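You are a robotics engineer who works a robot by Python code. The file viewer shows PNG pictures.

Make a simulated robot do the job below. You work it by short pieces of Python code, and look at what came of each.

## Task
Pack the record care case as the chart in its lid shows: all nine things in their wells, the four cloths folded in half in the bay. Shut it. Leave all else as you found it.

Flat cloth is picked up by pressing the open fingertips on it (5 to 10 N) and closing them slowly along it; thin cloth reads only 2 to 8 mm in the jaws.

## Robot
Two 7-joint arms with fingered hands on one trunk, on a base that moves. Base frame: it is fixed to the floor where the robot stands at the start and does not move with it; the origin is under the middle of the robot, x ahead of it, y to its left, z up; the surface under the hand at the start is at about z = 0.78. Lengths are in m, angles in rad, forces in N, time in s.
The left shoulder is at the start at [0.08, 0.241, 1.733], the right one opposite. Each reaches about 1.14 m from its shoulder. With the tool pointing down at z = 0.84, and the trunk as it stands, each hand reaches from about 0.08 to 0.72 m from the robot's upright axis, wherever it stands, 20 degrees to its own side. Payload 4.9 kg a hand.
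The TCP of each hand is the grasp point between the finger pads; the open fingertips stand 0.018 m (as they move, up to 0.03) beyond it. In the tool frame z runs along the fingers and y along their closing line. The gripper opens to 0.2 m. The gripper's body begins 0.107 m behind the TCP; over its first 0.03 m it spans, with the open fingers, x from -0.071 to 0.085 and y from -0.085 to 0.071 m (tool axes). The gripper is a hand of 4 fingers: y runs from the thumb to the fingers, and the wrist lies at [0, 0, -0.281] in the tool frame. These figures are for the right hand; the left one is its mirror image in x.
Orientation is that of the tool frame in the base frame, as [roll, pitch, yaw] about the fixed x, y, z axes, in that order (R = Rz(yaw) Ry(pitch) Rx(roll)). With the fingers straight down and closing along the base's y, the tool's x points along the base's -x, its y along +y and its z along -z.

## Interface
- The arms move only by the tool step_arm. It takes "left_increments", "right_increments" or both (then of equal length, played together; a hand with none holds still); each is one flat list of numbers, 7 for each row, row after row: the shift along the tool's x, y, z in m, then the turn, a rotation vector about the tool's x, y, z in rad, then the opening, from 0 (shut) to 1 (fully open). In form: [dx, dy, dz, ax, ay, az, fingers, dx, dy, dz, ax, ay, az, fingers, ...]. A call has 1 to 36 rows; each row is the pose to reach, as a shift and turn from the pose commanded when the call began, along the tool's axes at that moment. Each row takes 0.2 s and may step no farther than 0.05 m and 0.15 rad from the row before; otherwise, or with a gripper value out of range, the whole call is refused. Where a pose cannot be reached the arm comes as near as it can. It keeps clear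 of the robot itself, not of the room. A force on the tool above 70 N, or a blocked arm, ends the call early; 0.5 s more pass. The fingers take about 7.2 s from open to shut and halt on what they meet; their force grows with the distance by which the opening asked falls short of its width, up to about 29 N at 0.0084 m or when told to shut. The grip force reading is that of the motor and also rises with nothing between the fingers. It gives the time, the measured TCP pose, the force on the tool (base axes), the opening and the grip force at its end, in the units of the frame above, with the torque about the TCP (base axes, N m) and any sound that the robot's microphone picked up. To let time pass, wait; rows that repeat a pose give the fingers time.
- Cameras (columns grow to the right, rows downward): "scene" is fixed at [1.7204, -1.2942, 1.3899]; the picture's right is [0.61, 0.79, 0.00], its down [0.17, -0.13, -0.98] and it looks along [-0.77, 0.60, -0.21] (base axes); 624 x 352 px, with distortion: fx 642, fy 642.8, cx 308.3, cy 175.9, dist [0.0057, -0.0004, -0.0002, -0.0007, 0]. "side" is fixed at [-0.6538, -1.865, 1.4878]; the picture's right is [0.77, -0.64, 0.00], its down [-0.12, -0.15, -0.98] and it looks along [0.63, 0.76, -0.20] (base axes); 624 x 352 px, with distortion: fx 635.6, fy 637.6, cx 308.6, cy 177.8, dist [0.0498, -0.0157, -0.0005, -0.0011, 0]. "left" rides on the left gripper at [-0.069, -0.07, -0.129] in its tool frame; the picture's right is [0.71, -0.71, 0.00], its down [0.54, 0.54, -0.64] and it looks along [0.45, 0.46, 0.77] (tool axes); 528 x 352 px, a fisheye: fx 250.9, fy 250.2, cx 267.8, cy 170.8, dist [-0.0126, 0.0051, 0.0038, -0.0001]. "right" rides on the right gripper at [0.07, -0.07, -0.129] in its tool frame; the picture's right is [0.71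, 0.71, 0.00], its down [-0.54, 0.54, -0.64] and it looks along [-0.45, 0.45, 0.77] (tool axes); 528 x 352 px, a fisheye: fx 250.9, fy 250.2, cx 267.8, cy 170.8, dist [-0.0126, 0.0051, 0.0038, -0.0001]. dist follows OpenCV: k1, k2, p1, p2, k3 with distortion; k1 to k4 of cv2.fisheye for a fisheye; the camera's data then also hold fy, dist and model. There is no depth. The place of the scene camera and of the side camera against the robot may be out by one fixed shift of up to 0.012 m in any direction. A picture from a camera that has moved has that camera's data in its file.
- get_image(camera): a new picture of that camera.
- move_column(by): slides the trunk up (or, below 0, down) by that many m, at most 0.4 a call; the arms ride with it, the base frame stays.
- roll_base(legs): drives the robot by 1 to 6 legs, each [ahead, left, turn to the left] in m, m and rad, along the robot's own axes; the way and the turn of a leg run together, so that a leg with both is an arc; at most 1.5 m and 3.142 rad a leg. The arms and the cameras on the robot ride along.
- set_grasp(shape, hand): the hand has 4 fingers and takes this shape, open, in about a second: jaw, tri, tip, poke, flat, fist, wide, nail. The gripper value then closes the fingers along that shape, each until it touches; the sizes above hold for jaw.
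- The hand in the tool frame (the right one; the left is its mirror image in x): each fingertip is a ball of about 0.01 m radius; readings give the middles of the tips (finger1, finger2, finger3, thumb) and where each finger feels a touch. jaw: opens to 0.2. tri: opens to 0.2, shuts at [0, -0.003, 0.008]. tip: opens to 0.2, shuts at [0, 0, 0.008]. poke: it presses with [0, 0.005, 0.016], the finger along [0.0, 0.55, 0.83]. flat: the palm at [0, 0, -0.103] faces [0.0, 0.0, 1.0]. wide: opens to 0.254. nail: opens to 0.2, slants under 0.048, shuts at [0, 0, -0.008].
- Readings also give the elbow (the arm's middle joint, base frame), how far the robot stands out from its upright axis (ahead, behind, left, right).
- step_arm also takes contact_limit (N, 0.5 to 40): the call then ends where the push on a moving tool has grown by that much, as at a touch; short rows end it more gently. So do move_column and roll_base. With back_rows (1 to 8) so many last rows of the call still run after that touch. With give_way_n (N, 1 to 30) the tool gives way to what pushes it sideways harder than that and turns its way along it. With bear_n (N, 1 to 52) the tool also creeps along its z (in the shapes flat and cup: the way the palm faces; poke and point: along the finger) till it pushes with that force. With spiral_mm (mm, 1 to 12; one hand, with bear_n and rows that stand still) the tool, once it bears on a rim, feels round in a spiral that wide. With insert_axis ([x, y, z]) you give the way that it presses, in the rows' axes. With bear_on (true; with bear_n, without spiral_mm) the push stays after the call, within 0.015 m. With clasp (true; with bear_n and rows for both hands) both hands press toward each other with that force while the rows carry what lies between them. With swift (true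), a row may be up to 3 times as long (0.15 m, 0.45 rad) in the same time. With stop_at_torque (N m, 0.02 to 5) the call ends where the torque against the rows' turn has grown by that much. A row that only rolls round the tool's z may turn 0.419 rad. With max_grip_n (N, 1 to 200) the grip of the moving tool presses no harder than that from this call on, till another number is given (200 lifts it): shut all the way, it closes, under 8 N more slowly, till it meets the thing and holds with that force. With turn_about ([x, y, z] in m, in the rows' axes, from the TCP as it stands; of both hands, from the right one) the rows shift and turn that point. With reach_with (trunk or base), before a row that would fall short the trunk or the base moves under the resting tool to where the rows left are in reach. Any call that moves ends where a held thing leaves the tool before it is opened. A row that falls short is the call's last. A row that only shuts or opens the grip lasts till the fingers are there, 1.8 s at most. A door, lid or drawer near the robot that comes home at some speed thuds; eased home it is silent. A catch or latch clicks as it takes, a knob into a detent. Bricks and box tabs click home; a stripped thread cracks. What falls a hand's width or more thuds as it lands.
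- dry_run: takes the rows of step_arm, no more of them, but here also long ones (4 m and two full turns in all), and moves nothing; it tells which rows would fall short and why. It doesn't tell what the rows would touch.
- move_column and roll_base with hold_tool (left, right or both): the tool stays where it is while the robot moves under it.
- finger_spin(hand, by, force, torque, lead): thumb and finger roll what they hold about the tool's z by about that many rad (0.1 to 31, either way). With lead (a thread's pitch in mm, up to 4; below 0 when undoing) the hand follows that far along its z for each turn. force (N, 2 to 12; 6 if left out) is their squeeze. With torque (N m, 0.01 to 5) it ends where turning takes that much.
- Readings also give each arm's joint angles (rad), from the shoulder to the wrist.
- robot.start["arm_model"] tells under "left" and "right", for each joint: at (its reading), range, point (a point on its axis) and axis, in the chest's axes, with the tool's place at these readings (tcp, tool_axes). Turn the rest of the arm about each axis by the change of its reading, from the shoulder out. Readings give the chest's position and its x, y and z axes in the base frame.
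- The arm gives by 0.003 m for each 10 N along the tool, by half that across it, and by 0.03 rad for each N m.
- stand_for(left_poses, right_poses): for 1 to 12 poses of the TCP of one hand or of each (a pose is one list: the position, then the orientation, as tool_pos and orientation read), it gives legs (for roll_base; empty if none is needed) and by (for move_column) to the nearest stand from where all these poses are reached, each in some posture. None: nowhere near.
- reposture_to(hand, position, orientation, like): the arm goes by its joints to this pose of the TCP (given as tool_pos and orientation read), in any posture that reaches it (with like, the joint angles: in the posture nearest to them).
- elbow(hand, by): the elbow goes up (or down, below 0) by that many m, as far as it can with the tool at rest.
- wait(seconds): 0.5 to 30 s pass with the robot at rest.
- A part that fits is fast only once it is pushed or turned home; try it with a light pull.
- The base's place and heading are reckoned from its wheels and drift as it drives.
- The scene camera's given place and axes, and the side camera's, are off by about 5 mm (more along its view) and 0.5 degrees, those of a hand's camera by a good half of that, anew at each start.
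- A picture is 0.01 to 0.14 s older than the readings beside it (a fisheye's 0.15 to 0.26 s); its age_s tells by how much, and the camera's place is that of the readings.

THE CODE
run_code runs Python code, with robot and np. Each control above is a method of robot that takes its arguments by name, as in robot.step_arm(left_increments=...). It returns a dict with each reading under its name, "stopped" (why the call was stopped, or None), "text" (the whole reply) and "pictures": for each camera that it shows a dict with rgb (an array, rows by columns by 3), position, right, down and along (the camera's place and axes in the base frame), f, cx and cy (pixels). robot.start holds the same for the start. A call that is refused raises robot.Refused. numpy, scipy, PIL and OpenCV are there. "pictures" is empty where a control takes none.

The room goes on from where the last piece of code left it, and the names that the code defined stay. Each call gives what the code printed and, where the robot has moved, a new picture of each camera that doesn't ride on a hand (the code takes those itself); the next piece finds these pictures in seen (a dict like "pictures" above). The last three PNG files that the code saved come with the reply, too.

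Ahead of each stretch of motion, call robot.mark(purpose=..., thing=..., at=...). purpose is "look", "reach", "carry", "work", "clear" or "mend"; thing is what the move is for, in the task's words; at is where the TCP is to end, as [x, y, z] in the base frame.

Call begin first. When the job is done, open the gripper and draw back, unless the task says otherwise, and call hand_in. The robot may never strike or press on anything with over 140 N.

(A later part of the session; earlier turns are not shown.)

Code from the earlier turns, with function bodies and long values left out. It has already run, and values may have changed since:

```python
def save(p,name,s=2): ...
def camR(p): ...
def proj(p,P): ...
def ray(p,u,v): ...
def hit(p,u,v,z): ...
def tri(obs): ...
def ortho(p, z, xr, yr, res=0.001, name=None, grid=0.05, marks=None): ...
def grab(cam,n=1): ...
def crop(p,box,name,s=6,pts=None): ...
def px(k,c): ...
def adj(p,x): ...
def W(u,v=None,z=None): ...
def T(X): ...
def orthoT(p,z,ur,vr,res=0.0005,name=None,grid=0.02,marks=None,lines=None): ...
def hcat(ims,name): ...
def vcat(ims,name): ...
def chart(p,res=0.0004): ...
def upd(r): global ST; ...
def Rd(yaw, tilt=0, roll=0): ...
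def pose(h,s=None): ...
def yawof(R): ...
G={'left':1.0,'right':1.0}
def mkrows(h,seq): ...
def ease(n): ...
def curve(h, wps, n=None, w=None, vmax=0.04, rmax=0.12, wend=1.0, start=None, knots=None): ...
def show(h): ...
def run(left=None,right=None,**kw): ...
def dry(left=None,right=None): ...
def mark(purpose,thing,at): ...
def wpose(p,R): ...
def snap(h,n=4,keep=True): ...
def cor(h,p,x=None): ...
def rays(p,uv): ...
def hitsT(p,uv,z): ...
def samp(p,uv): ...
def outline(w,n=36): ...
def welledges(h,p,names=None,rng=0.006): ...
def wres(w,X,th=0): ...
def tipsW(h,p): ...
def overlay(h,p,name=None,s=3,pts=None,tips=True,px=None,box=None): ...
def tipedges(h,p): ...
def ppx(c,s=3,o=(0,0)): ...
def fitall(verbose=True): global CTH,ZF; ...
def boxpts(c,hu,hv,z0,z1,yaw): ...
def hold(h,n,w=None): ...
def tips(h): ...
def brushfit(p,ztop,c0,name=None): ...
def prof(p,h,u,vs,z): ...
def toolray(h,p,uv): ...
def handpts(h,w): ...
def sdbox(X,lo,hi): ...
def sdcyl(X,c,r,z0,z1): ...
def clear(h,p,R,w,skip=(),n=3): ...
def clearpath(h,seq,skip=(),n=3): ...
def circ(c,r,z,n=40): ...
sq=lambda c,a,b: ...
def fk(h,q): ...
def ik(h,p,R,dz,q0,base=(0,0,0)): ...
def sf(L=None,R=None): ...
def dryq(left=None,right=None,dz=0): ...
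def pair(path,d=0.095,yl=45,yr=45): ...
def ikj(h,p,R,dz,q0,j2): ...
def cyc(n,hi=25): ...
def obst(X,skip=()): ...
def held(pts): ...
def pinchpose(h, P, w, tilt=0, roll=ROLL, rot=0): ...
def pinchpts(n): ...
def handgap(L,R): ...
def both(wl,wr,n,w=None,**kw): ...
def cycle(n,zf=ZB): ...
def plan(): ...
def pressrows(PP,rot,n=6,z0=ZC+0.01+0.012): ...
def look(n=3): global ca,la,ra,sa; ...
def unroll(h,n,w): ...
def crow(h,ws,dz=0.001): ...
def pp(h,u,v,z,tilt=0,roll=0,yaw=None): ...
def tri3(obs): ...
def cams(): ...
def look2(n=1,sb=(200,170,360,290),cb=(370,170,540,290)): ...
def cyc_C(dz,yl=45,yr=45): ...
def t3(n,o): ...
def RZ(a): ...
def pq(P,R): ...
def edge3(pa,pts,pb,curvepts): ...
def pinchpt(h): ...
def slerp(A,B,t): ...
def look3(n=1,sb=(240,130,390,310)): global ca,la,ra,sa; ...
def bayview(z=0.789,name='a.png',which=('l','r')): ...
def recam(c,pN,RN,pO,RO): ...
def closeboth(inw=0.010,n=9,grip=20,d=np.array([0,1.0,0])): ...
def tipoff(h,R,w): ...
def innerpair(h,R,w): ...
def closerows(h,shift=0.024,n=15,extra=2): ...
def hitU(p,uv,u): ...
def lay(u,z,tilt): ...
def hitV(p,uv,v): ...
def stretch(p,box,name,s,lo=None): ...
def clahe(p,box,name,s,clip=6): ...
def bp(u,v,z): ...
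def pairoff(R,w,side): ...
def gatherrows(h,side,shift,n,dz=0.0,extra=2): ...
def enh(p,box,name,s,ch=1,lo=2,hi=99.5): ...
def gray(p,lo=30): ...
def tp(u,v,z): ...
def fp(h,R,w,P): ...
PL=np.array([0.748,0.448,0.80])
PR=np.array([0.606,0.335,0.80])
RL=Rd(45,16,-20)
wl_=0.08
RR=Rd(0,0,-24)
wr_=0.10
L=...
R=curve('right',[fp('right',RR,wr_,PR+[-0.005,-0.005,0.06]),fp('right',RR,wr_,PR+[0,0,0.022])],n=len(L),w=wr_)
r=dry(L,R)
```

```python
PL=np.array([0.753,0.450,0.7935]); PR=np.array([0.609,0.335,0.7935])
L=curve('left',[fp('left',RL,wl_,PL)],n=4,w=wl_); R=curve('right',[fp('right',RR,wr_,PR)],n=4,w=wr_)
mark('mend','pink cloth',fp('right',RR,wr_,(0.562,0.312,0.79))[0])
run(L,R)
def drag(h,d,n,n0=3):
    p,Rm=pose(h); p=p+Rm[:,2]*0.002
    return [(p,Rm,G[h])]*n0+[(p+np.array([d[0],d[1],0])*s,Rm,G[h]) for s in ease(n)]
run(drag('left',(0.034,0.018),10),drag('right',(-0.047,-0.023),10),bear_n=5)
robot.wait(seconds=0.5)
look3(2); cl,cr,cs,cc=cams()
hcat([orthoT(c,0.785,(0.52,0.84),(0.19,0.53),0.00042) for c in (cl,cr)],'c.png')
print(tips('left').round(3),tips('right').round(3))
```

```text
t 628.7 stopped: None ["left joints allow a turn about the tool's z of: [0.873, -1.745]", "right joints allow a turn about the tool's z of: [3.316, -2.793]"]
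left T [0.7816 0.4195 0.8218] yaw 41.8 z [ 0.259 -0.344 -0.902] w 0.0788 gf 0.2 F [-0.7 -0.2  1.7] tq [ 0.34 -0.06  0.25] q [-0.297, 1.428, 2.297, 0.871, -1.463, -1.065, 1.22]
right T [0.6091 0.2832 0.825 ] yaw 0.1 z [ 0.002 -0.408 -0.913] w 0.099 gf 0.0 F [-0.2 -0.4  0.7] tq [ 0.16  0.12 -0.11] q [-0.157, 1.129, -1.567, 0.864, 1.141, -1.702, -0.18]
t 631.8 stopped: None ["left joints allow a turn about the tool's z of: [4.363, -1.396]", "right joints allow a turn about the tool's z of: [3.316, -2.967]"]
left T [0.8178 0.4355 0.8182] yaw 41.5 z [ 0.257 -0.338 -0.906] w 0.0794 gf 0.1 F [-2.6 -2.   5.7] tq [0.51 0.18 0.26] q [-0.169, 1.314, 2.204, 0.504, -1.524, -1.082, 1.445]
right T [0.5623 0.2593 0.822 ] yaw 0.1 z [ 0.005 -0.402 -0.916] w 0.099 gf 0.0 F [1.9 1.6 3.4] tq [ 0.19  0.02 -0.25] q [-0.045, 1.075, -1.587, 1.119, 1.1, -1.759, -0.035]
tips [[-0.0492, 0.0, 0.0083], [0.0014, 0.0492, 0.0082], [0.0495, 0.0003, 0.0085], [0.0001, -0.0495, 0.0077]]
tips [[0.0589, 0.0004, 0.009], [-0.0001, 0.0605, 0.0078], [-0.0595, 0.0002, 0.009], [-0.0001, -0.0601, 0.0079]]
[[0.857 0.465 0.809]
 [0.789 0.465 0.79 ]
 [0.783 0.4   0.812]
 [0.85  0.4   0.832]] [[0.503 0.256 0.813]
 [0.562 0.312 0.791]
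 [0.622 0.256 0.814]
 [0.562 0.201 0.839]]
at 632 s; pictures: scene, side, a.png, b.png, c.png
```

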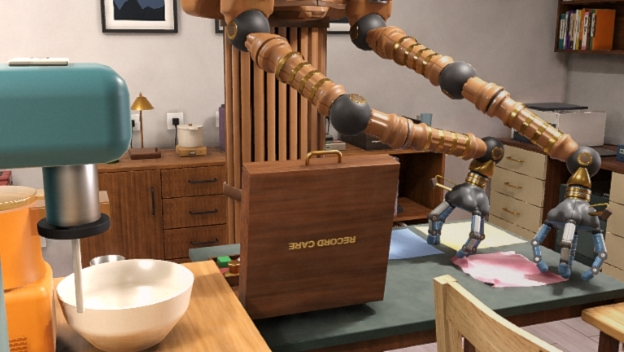

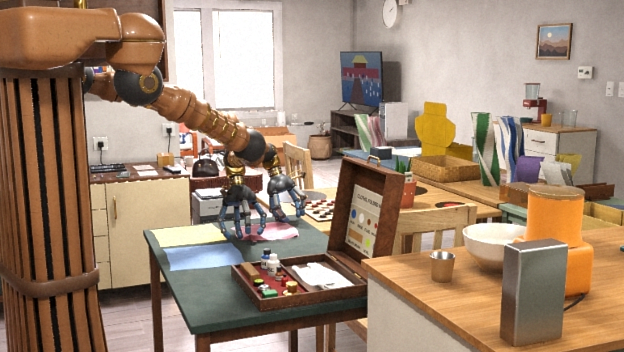

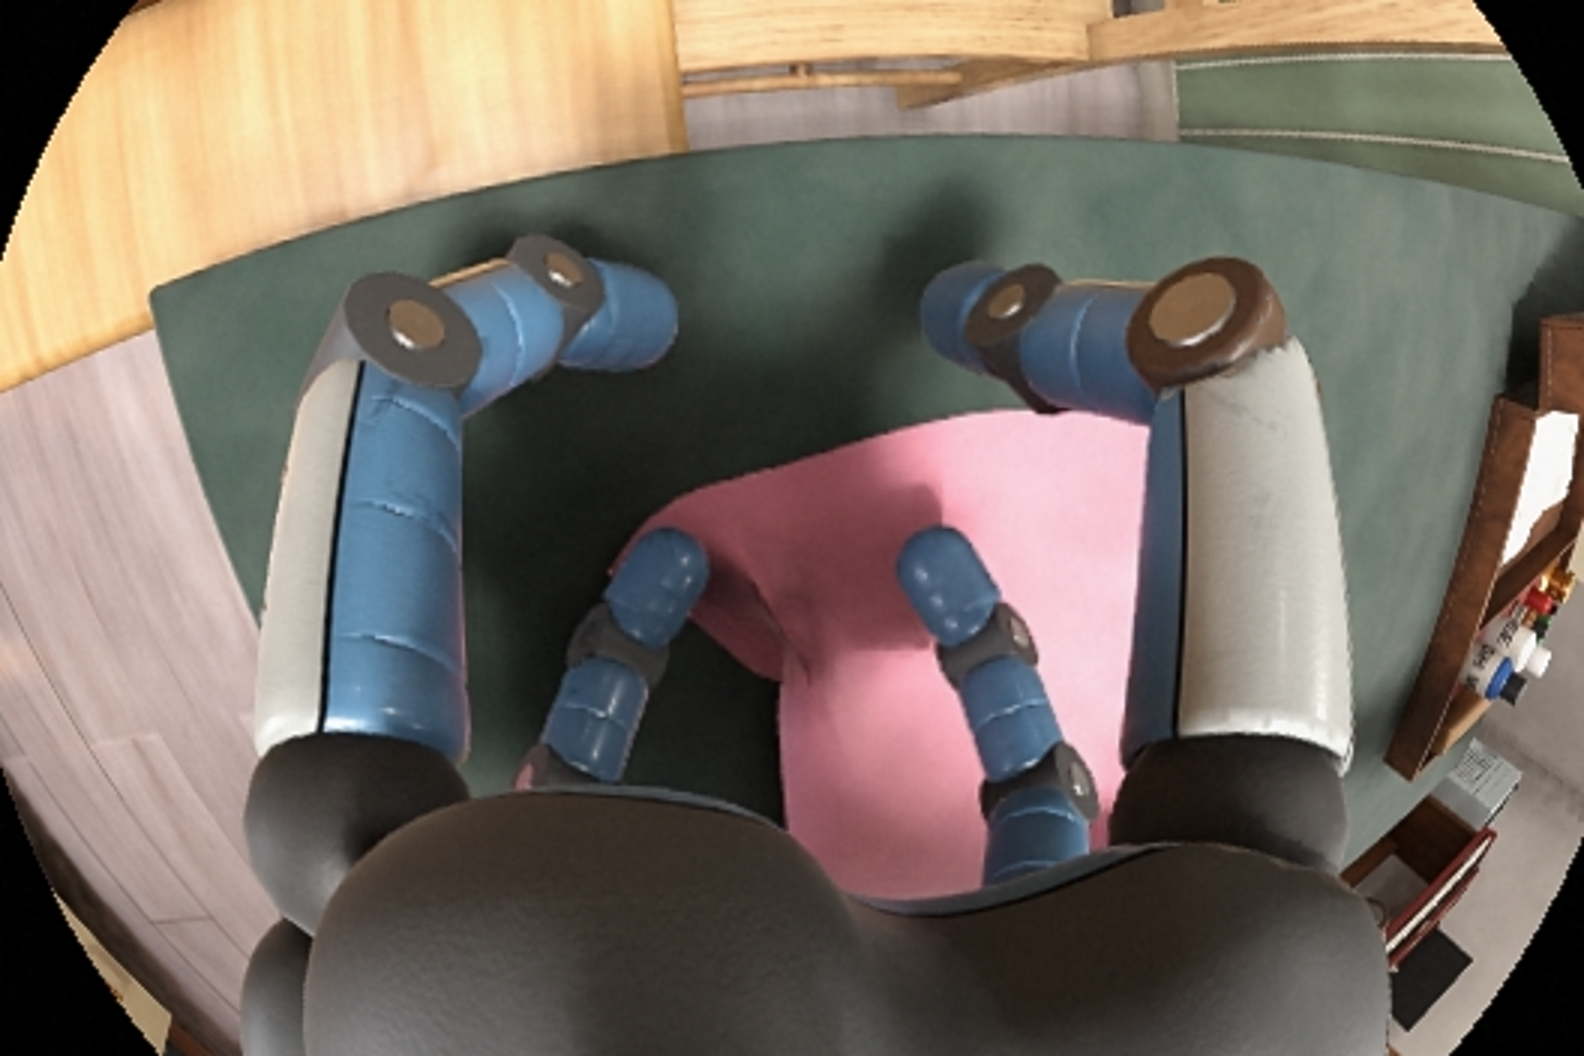

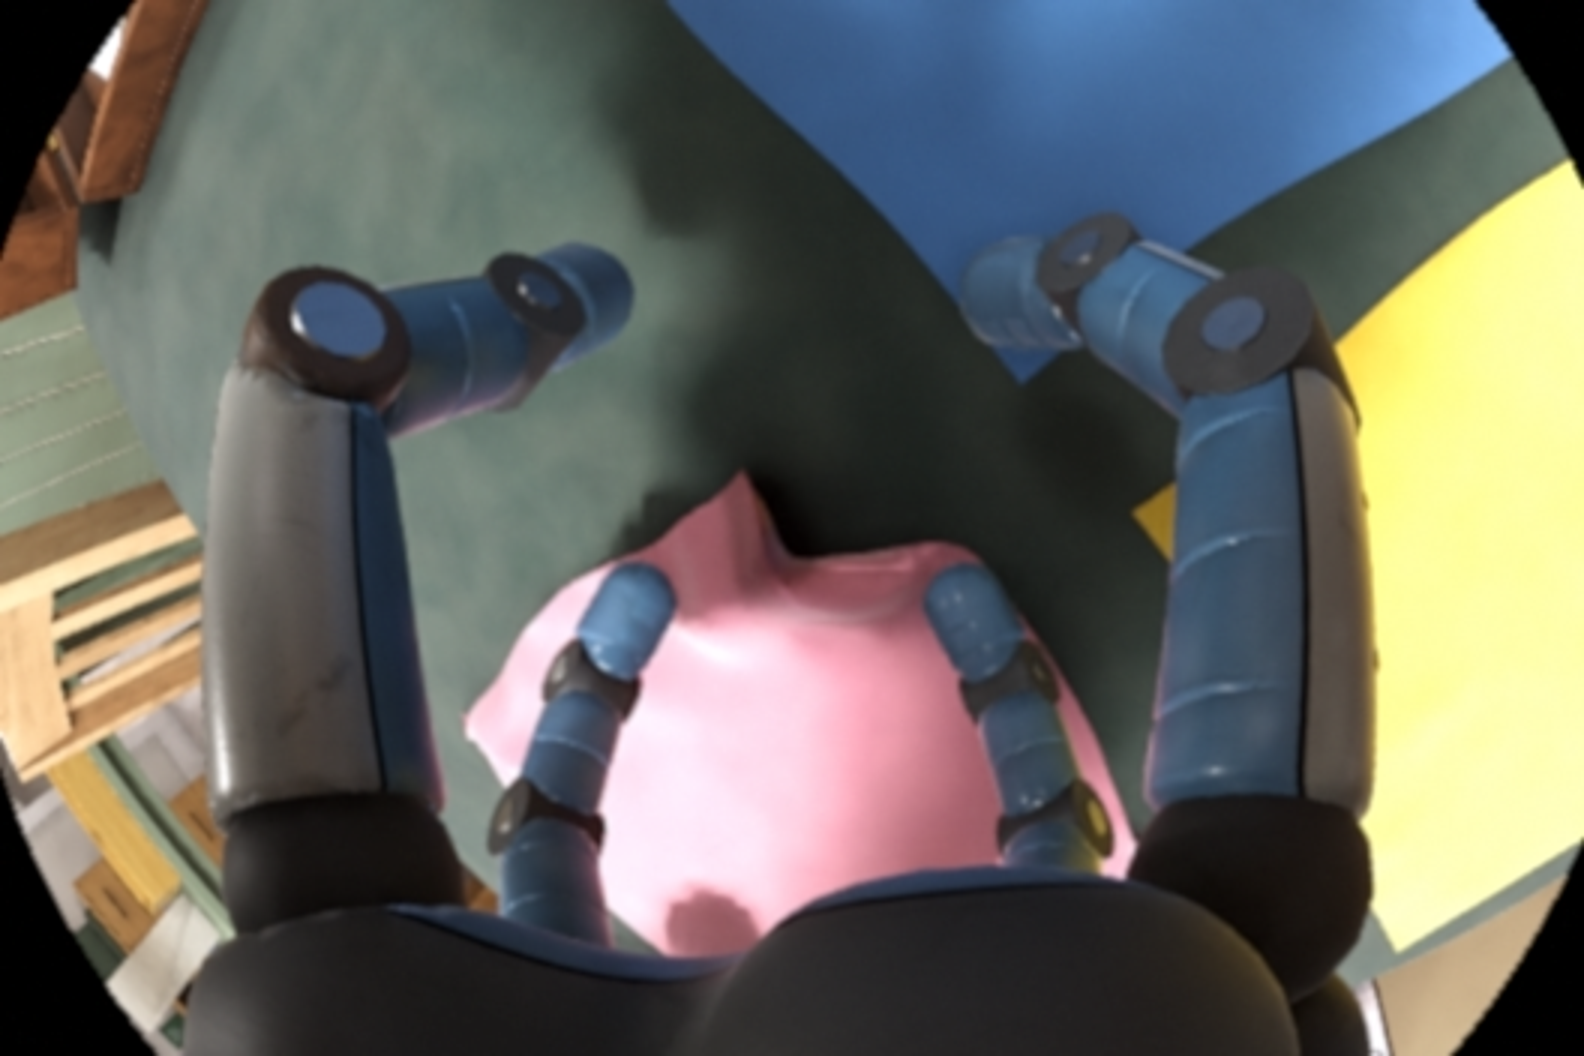

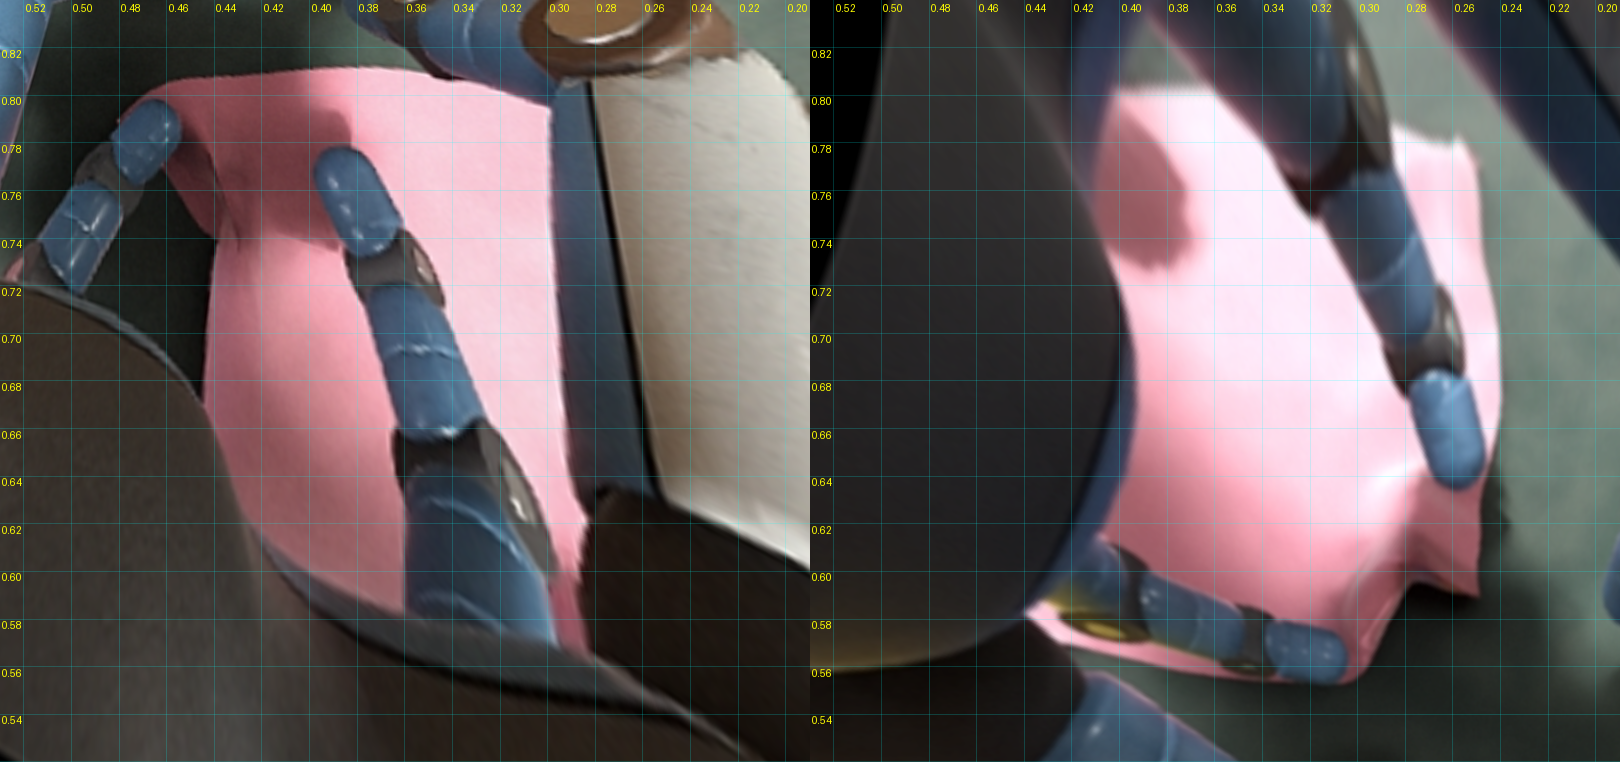

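```python
RR2=Rd(45,14,16); w2=0.09
PR=np.array([0.596,0.259,0.7935])
R=curve('right',[fp('right',RR,wr_,(0.562,0.312,0.835)),fp('right',RR2,w2,PR+[-0.004,-0.002,0.05]),fp('right',RR2,w2,PR+[0,0,0.022])],n=14,w=w2,knots=[0,0.2,0.8,1])
r=dry(None,R); print(len(R),handgap(hold('left',len(R)),R))
print(min(min((p+tipoff('right',Rm,g*0.2)[1])[:,2]) for p,Rm,g in R[2:]))
if 'every row is in reach' in r['text']:
    mark('mend','pink cloth',R[-1][0])
    run(None,R)
    robot.wait(seconds=0.5)
    look3(2); cl,cr,cs,cc=cams()
    hcat([orthoT(c,0.785,(0.52,0.84),(0.19,0.53),0.00042,marks=[(PR[0],PR[1],0.01)]) for c in (cl,cr)],'c.png')
```

```text
right hand would fall short: row 5, 6 (row 5: the arm would meet the other arm; short by 0.006 m and 0.0 rad; another posture of the arm reaches the last pose; with reach_with the robot looks for a place from which the rows are in reach)
right fingertips at the last pose, as now bent (base frame): [[0.643, 0.06, 0.811], [0.663, 0.139, 0.833], [0.741, 0.113, 0.853], [0.72, 0.033, 0.832]]
20 (0.0756, 19)
0.8155
at 632 s; pictures: scene, side
```

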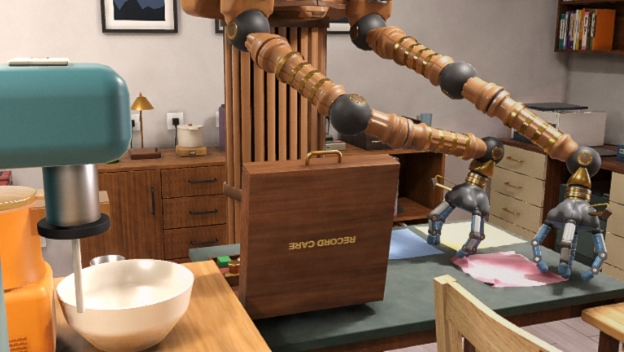

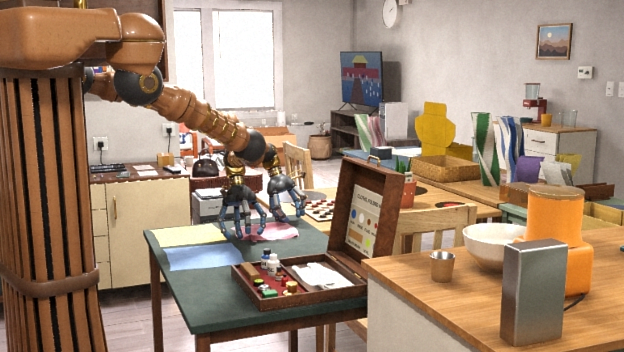

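```python
R=curve('right',[fp('right',Rd(6,1,-15),wr_,(0.562,0.311,0.830)),fp('right',RR2,w2,PR+[-0.004,-0.002,0.05]),fp('right',RR2,w2,PR+[0,0,0.022])],n=14,w=w2,knots=[0,0.22,0.8,1],rmax=0.14)
r=dry(None,R); print(len(R),handgap(hold('left',len(R)),R))
print([round(float(min((p+tipoff('right',Rm,g*0.2)[1])[:,2])),3) for p,Rm,g in R])
if 'every row is in reach' in r['text']:
    mark('mend','pink cloth',R[-1][0])
    run(None,R)
    robot.wait(seconds=0.5)
    look3(2); cl,cr,cs,cc=cams()
    hcat([orthoT(c,0.785,(0.52,0.84),(0.19,0.53),0.00042,marks=[(PR[0],PR[1],0.01)]) for c in (cl,cr)],'c.png')
```

```text
every row is in reach
right fingertips at the last pose, as now bent (base frame): [[0.643, 0.06, 0.811], [0.663, 0.139, 0.833], [0.741, 0.113, 0.853], [0.72, 0.033, 0.832]]
16 (0.0756, 15)
[0.797, 0.805, 0.816, 0.826, 0.833, 0.84, 0.847, 0.849, 0.849, 0.847, 0.845, 0.843, 0.837, 0.828, 0.821, 0.816]
t 636.8 stopped: None ["right joints allow a turn about the tool's z of: [4.363, -2.967]"]
right T [0.6294 0.293  0.8409] yaw 46.3 z [ 0.226  0.269 -0.936] w 0.0892 gf 0.0 F [-0.3  0.7  1.8] tq [-0.15  0.14 -0.16] q [0.382, 1.093, -1.763, 1.606, 0.81, -1.161, -0.684]
at 637 s; pictures: scene, side, a.png, b.png, c.png
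```

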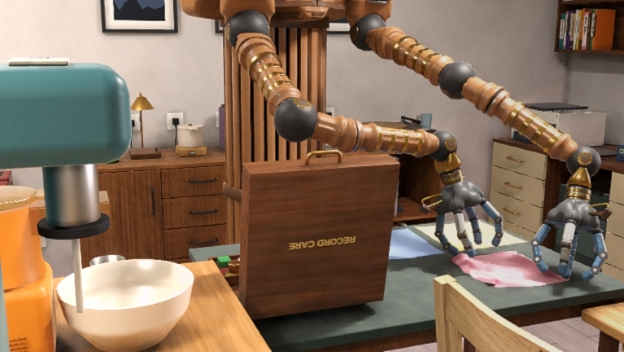

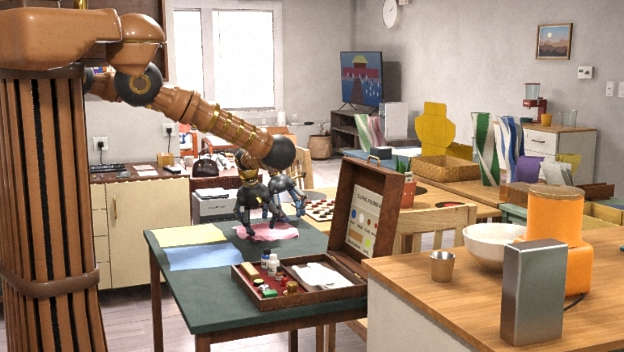

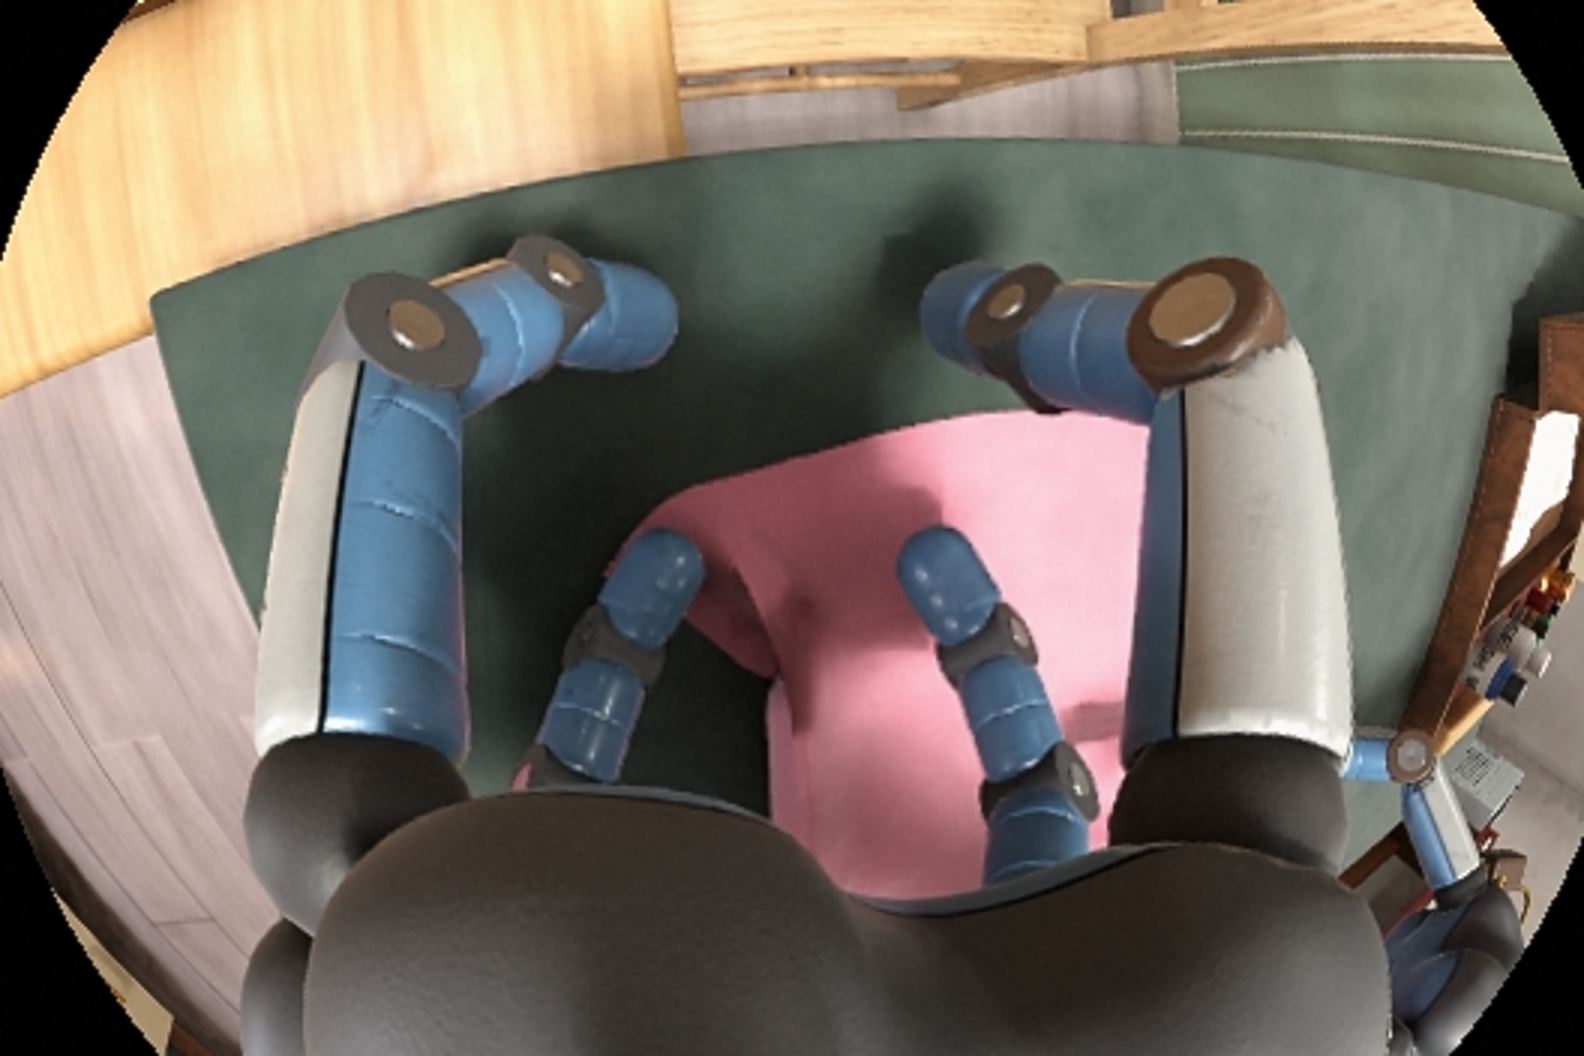

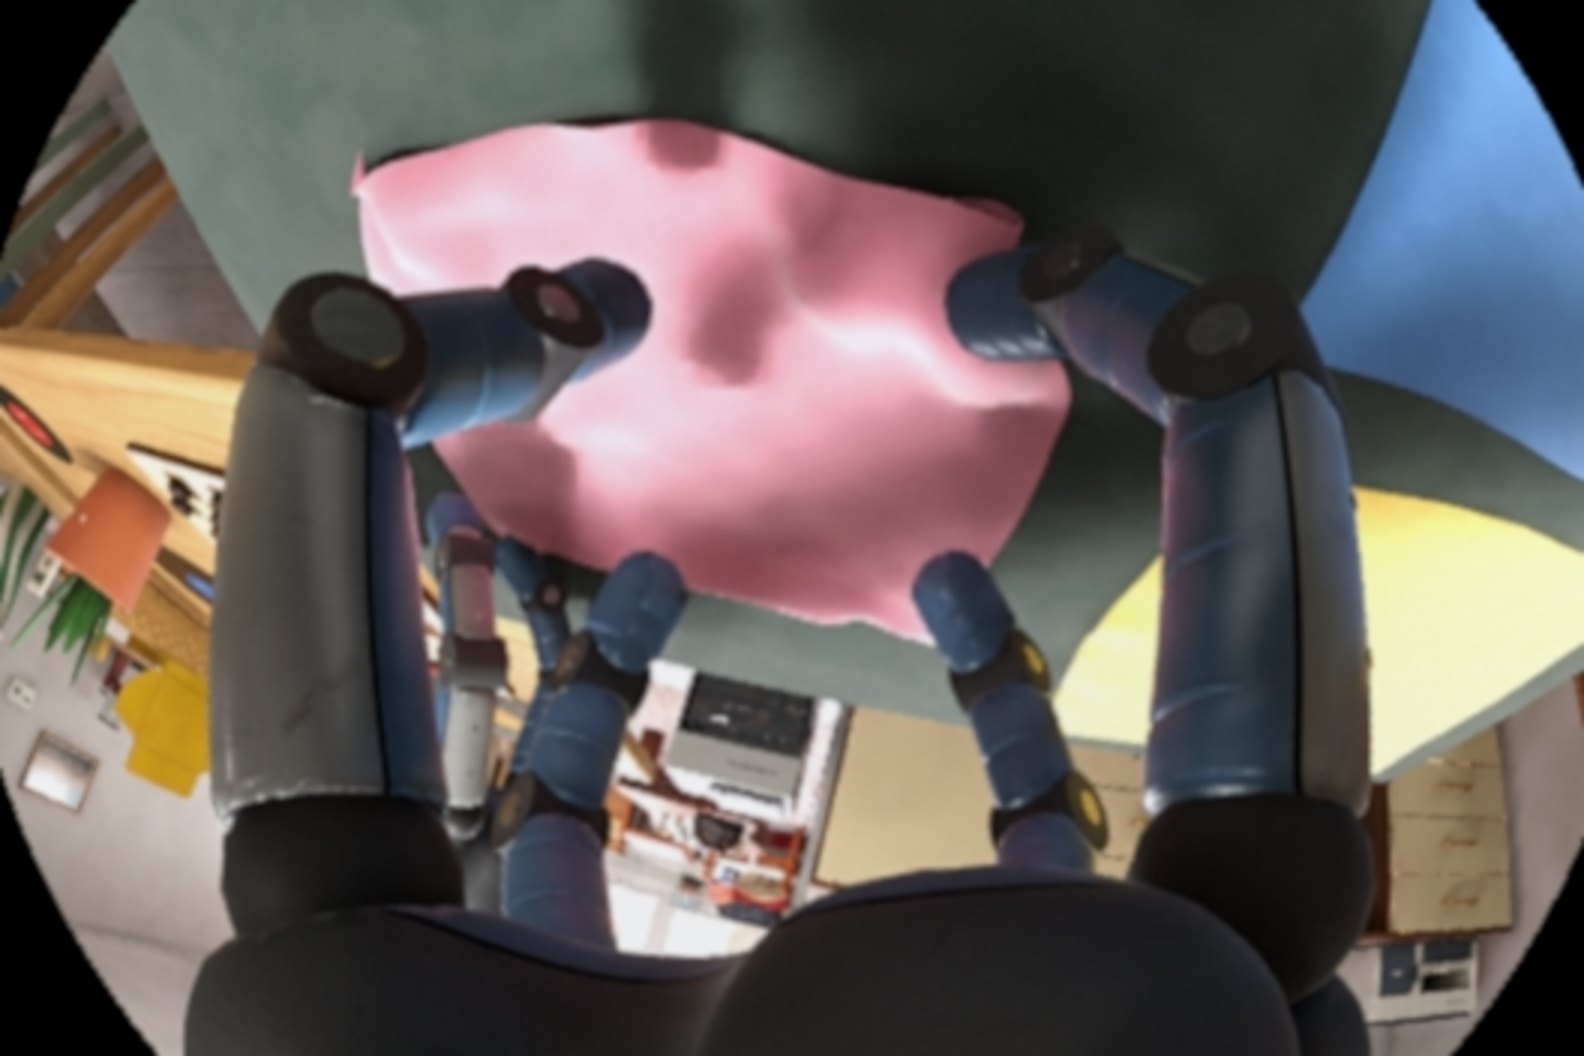

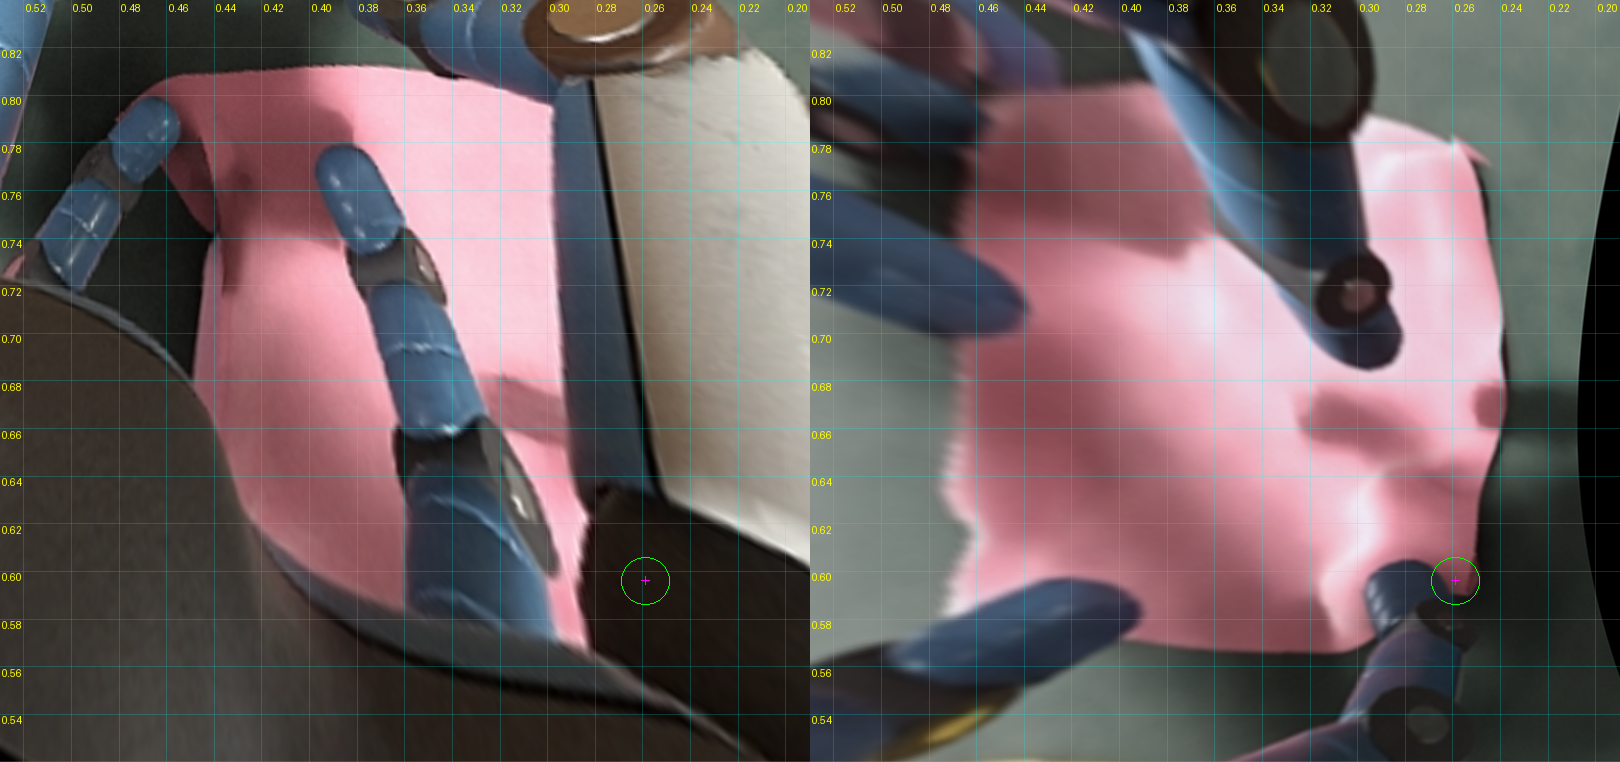

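```python
PR=np.array([0.594,0.261,0.7935])
R=curve('right',[fp('right',RR2,w2,PR)],n=4,w=w2)
mark('mend','pink cloth',fp('right',RR2,w2,(0.565,0.24,0.79))[0])
run(None,R)
run(None,drag('right',(-0.028,-0.022),8),bear_n=5)
robot.wait(seconds=0.5)
look3(2); cl,cr,cs,cc=cams(); ca=grab('scene',3)
hcat([orthoT(c,0.785,(0.52,0.84),(0.19,0.53),0.00042) for c in (cl,cr)],'c.png')
vcat([crop(grab('side',4),(220,212,305,245),None,16),crop(ca,(440,235,575,295),None,10)],'a.png')
print(tips('right').round(3))
```

```text
t 638.3 stopped: None ["right joints allow a turn about the tool's z of: [4.363, -2.967]"]
right T [0.6269 0.2964 0.8201] yaw 46.9 z [ 0.231  0.275 -0.933] w 0.0892 gf 0.1 F [1.2 0.2 1.6] tq [-0.1   0.23 -0.08] q [0.372, 1.066, -1.778, 1.574, 0.778, -1.129, -0.691]
t 641.0 stopped: None ["right joints allow a turn about the tool's z of: [4.363, -3.142]"]
right T [0.6033 0.2789 0.814 ] yaw 47.0 z [ 0.23   0.275 -0.934] w 0.0889 gf 0.0 F [ 4.6  4.6 11.1] tq [-0.36  0.29 -0.18] q [0.421, 1.042, -1.813, 1.653, 0.728, -1.154, -0.653]
tips [[0.0491, -0.0015, 0.0077], [-0.0004, 0.0547, 0.0088], [-0.0549, -0.0008, 0.0094], [-0.0001, -0.0547, 0.0079]]
[[0.575 0.246 0.789]
 [0.565 0.319 0.807]
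 [0.641 0.318 0.825]
 [0.645 0.244 0.806]]
at 642 s; pictures: scene, side, b.png, c.png, a.png
```

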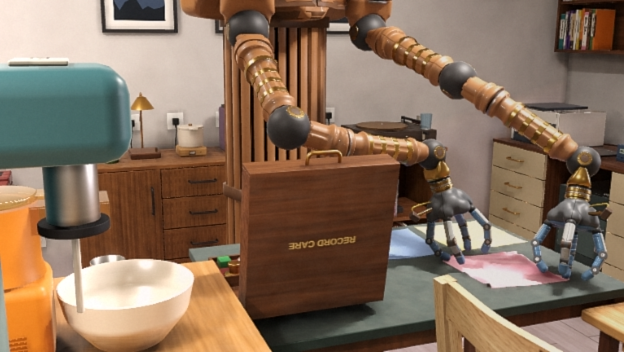

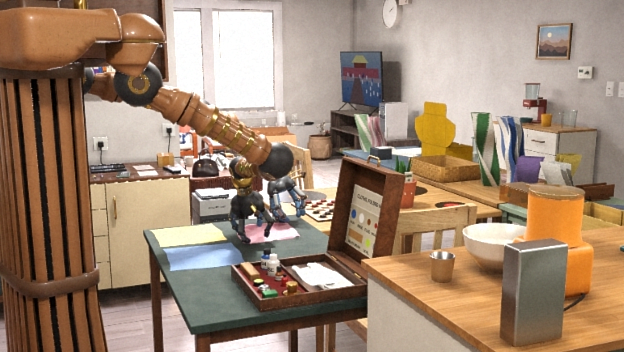

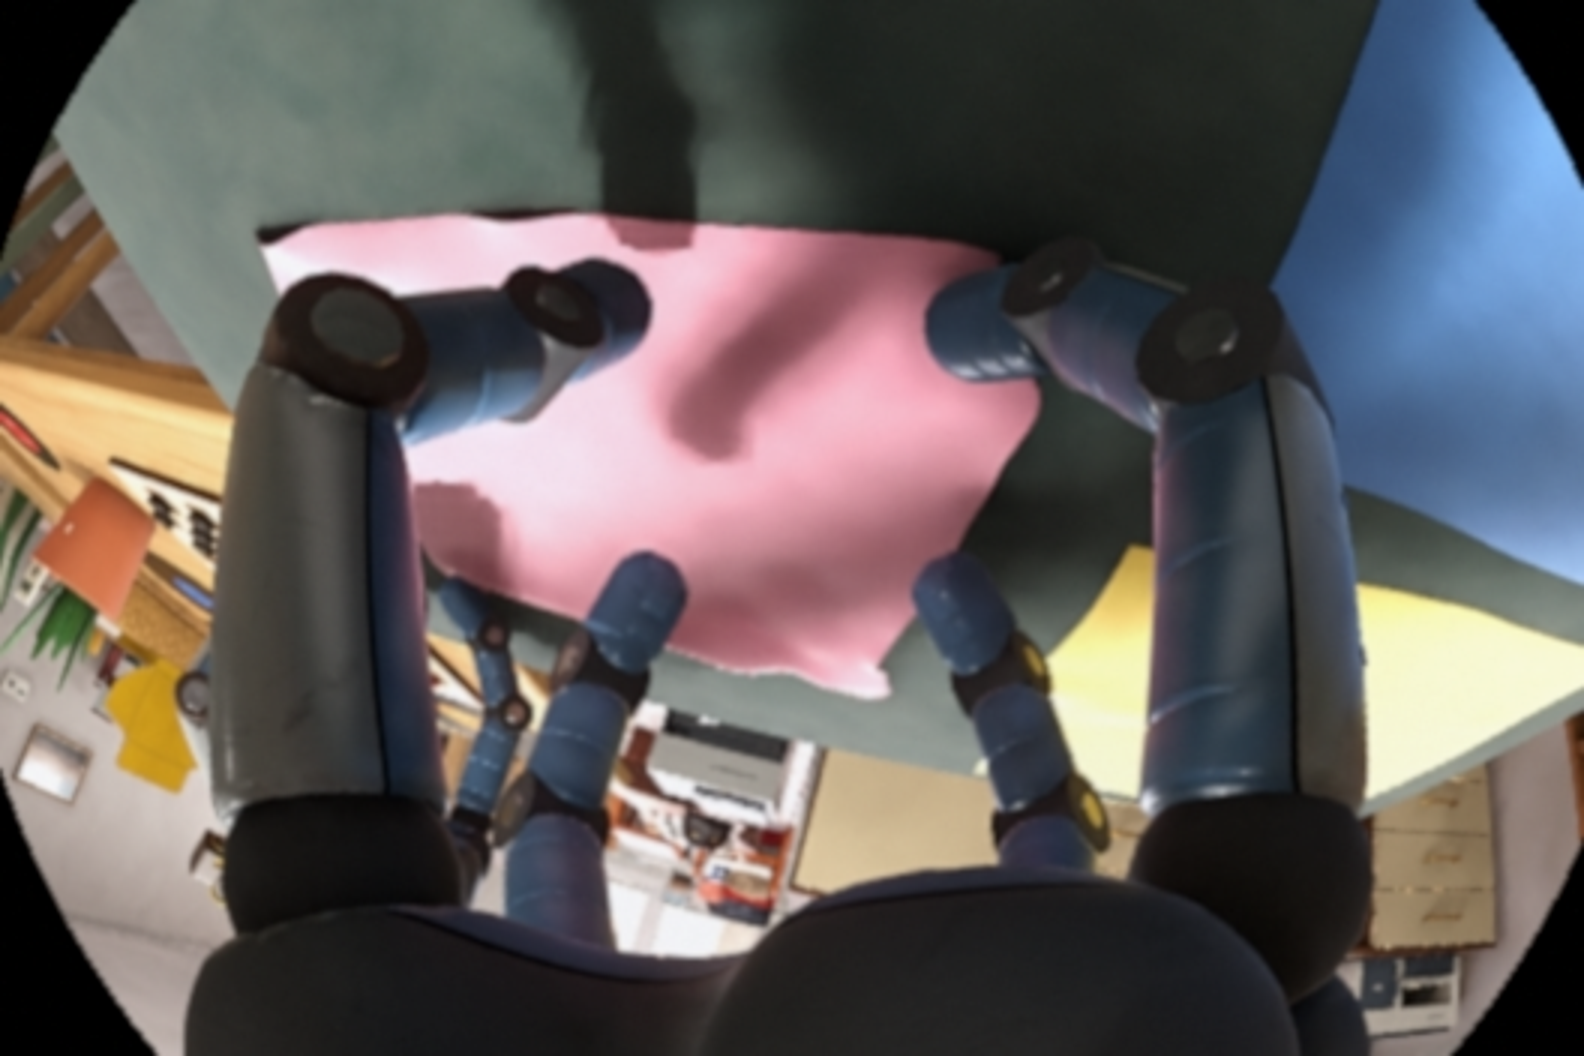

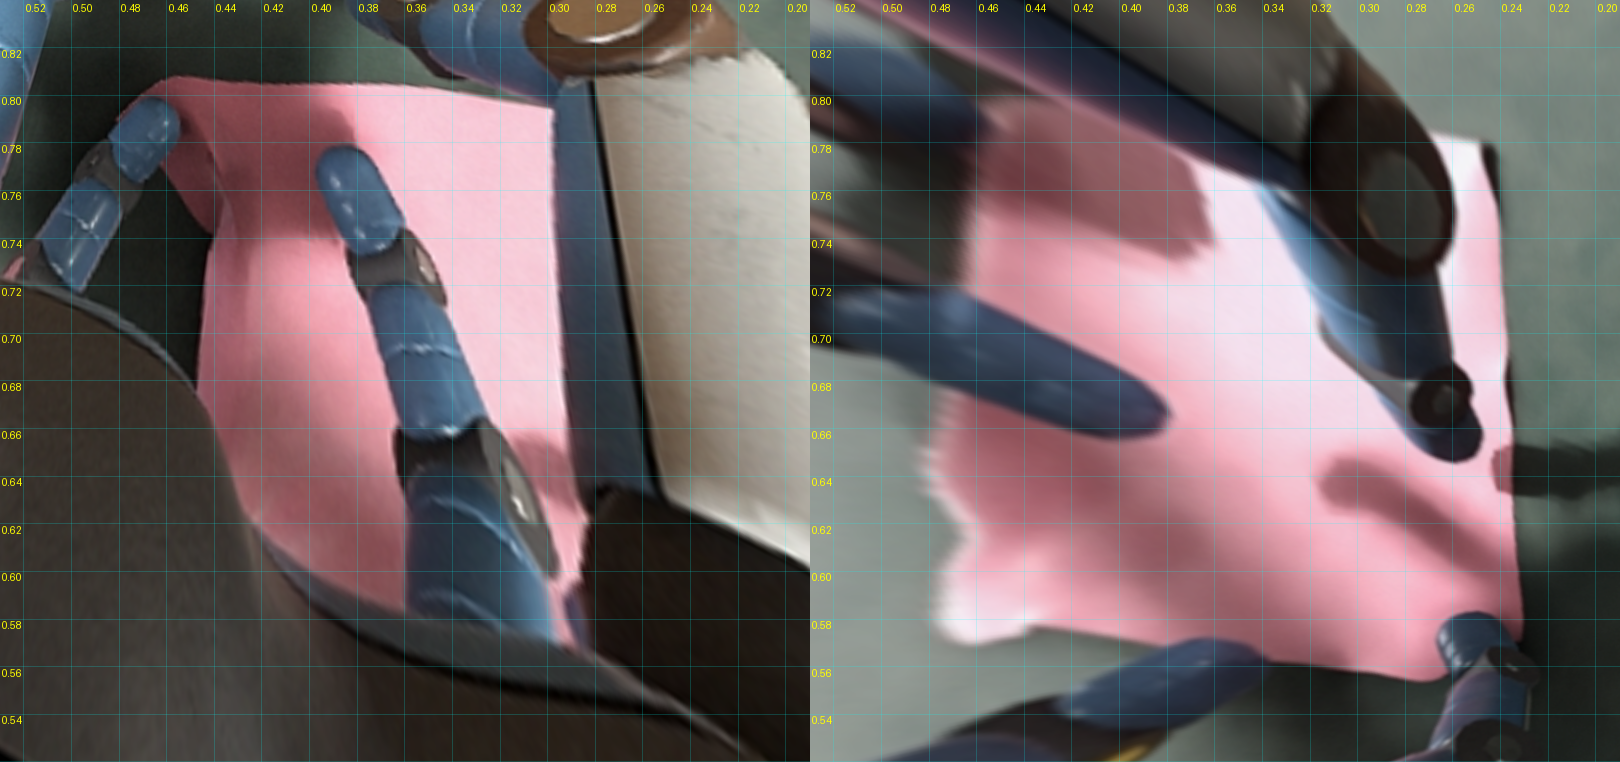

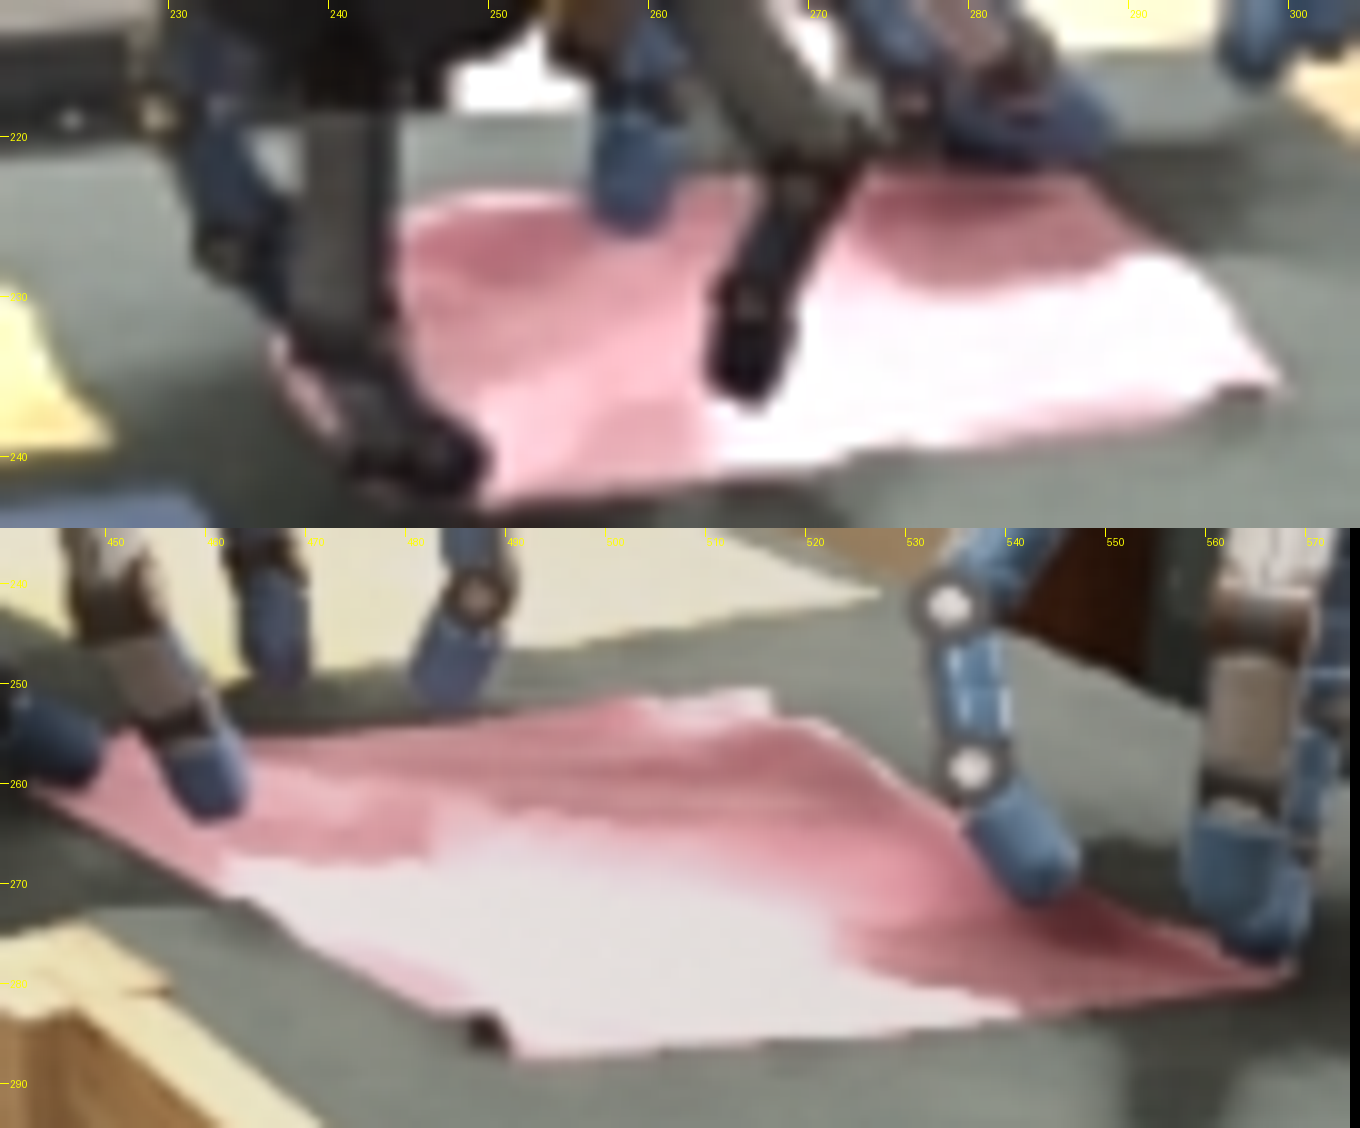

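```python
PL=np.array([0.585,0.462,0.7935]); PR=np.array([0.768,0.258,0.7935])
L=curve('left',[fp('left',RL,wl_,(0.786,0.466,0.83)),fp('left',RL,wl_,(0.68,0.475,0.875)),fp('left',RL,wl_,PL+[0,0,0.055])],n=16,w=wl_)
R=curve('right',[fp('right',RR2,w2,(0.572,0.243,0.83)),fp('right',RR2,w2,(0.66,0.225,0.865)),fp('right',RR2,w2,PR+[0,0,0.045])],n=16,w=w2)
r=dry(L,R); print(len(L),len(R),handgap(L,R))
if 'every row is in reach' in r['text'] and handgap(L,R)[0]>0.02:
    mark('mend','pink cloth',R[-1][0])
    run(L,R)
    robot.wait(seconds=0.5)
    look3(2); cl,cr,cs,cc=cams()
    hcat([orthoT(c,0.785,(0.52,0.84),(0.19,0.53),0.00042,marks=[(PL[0],PL[1],0.01),(PR[0],PR[1],0.01)]) for c in (cl,cr)],'c.png')
```

```text
every row is in reach
left fingertips at the last pose, as now bent (base frame): [[0.761, 0.237, 0.866], [0.698, 0.258, 0.846], [0.672, 0.198, 0.87], [0.735, 0.177, 0.889]]
right fingertips at the last pose, as now bent (base frame): [[0.812, 0.009, 0.838], [0.826, 0.08, 0.856], [0.898, 0.056, 0.874], [0.88, -0.016, 0.854]]
16 16 (0.0591, 12)
t 645.4 stopped: None ["left joints allow a turn about the tool's z of: [4.712, -2.269]", "right joints allow a turn about the tool's z of: [4.538, -1.92]"]
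left T [0.6115 0.4306 0.8749] yaw 41.6 z [ 0.26  -0.347 -0.901] w 0.0798 gf 0.1 F [-0.5  0.   0.6] tq [0.31 0.05 0.21] q [-0.506, 1.562, 2.199, 1.613, -1.203, -1.286, 0.721]
right T [0.7997 0.2916 0.8626] yaw 47.0 z [ 0.238  0.278 -0.931] w 0.0899 gf 0.0 F [ 0.1  1.  -0.3] tq [-0.14  0.04 -0.23] q [0.295, 1.168, -1.628, 1.171, 1.052, -1.021, -1.094]
at 646 s; pictures: scene, side, a.png, b.png, c.png
```

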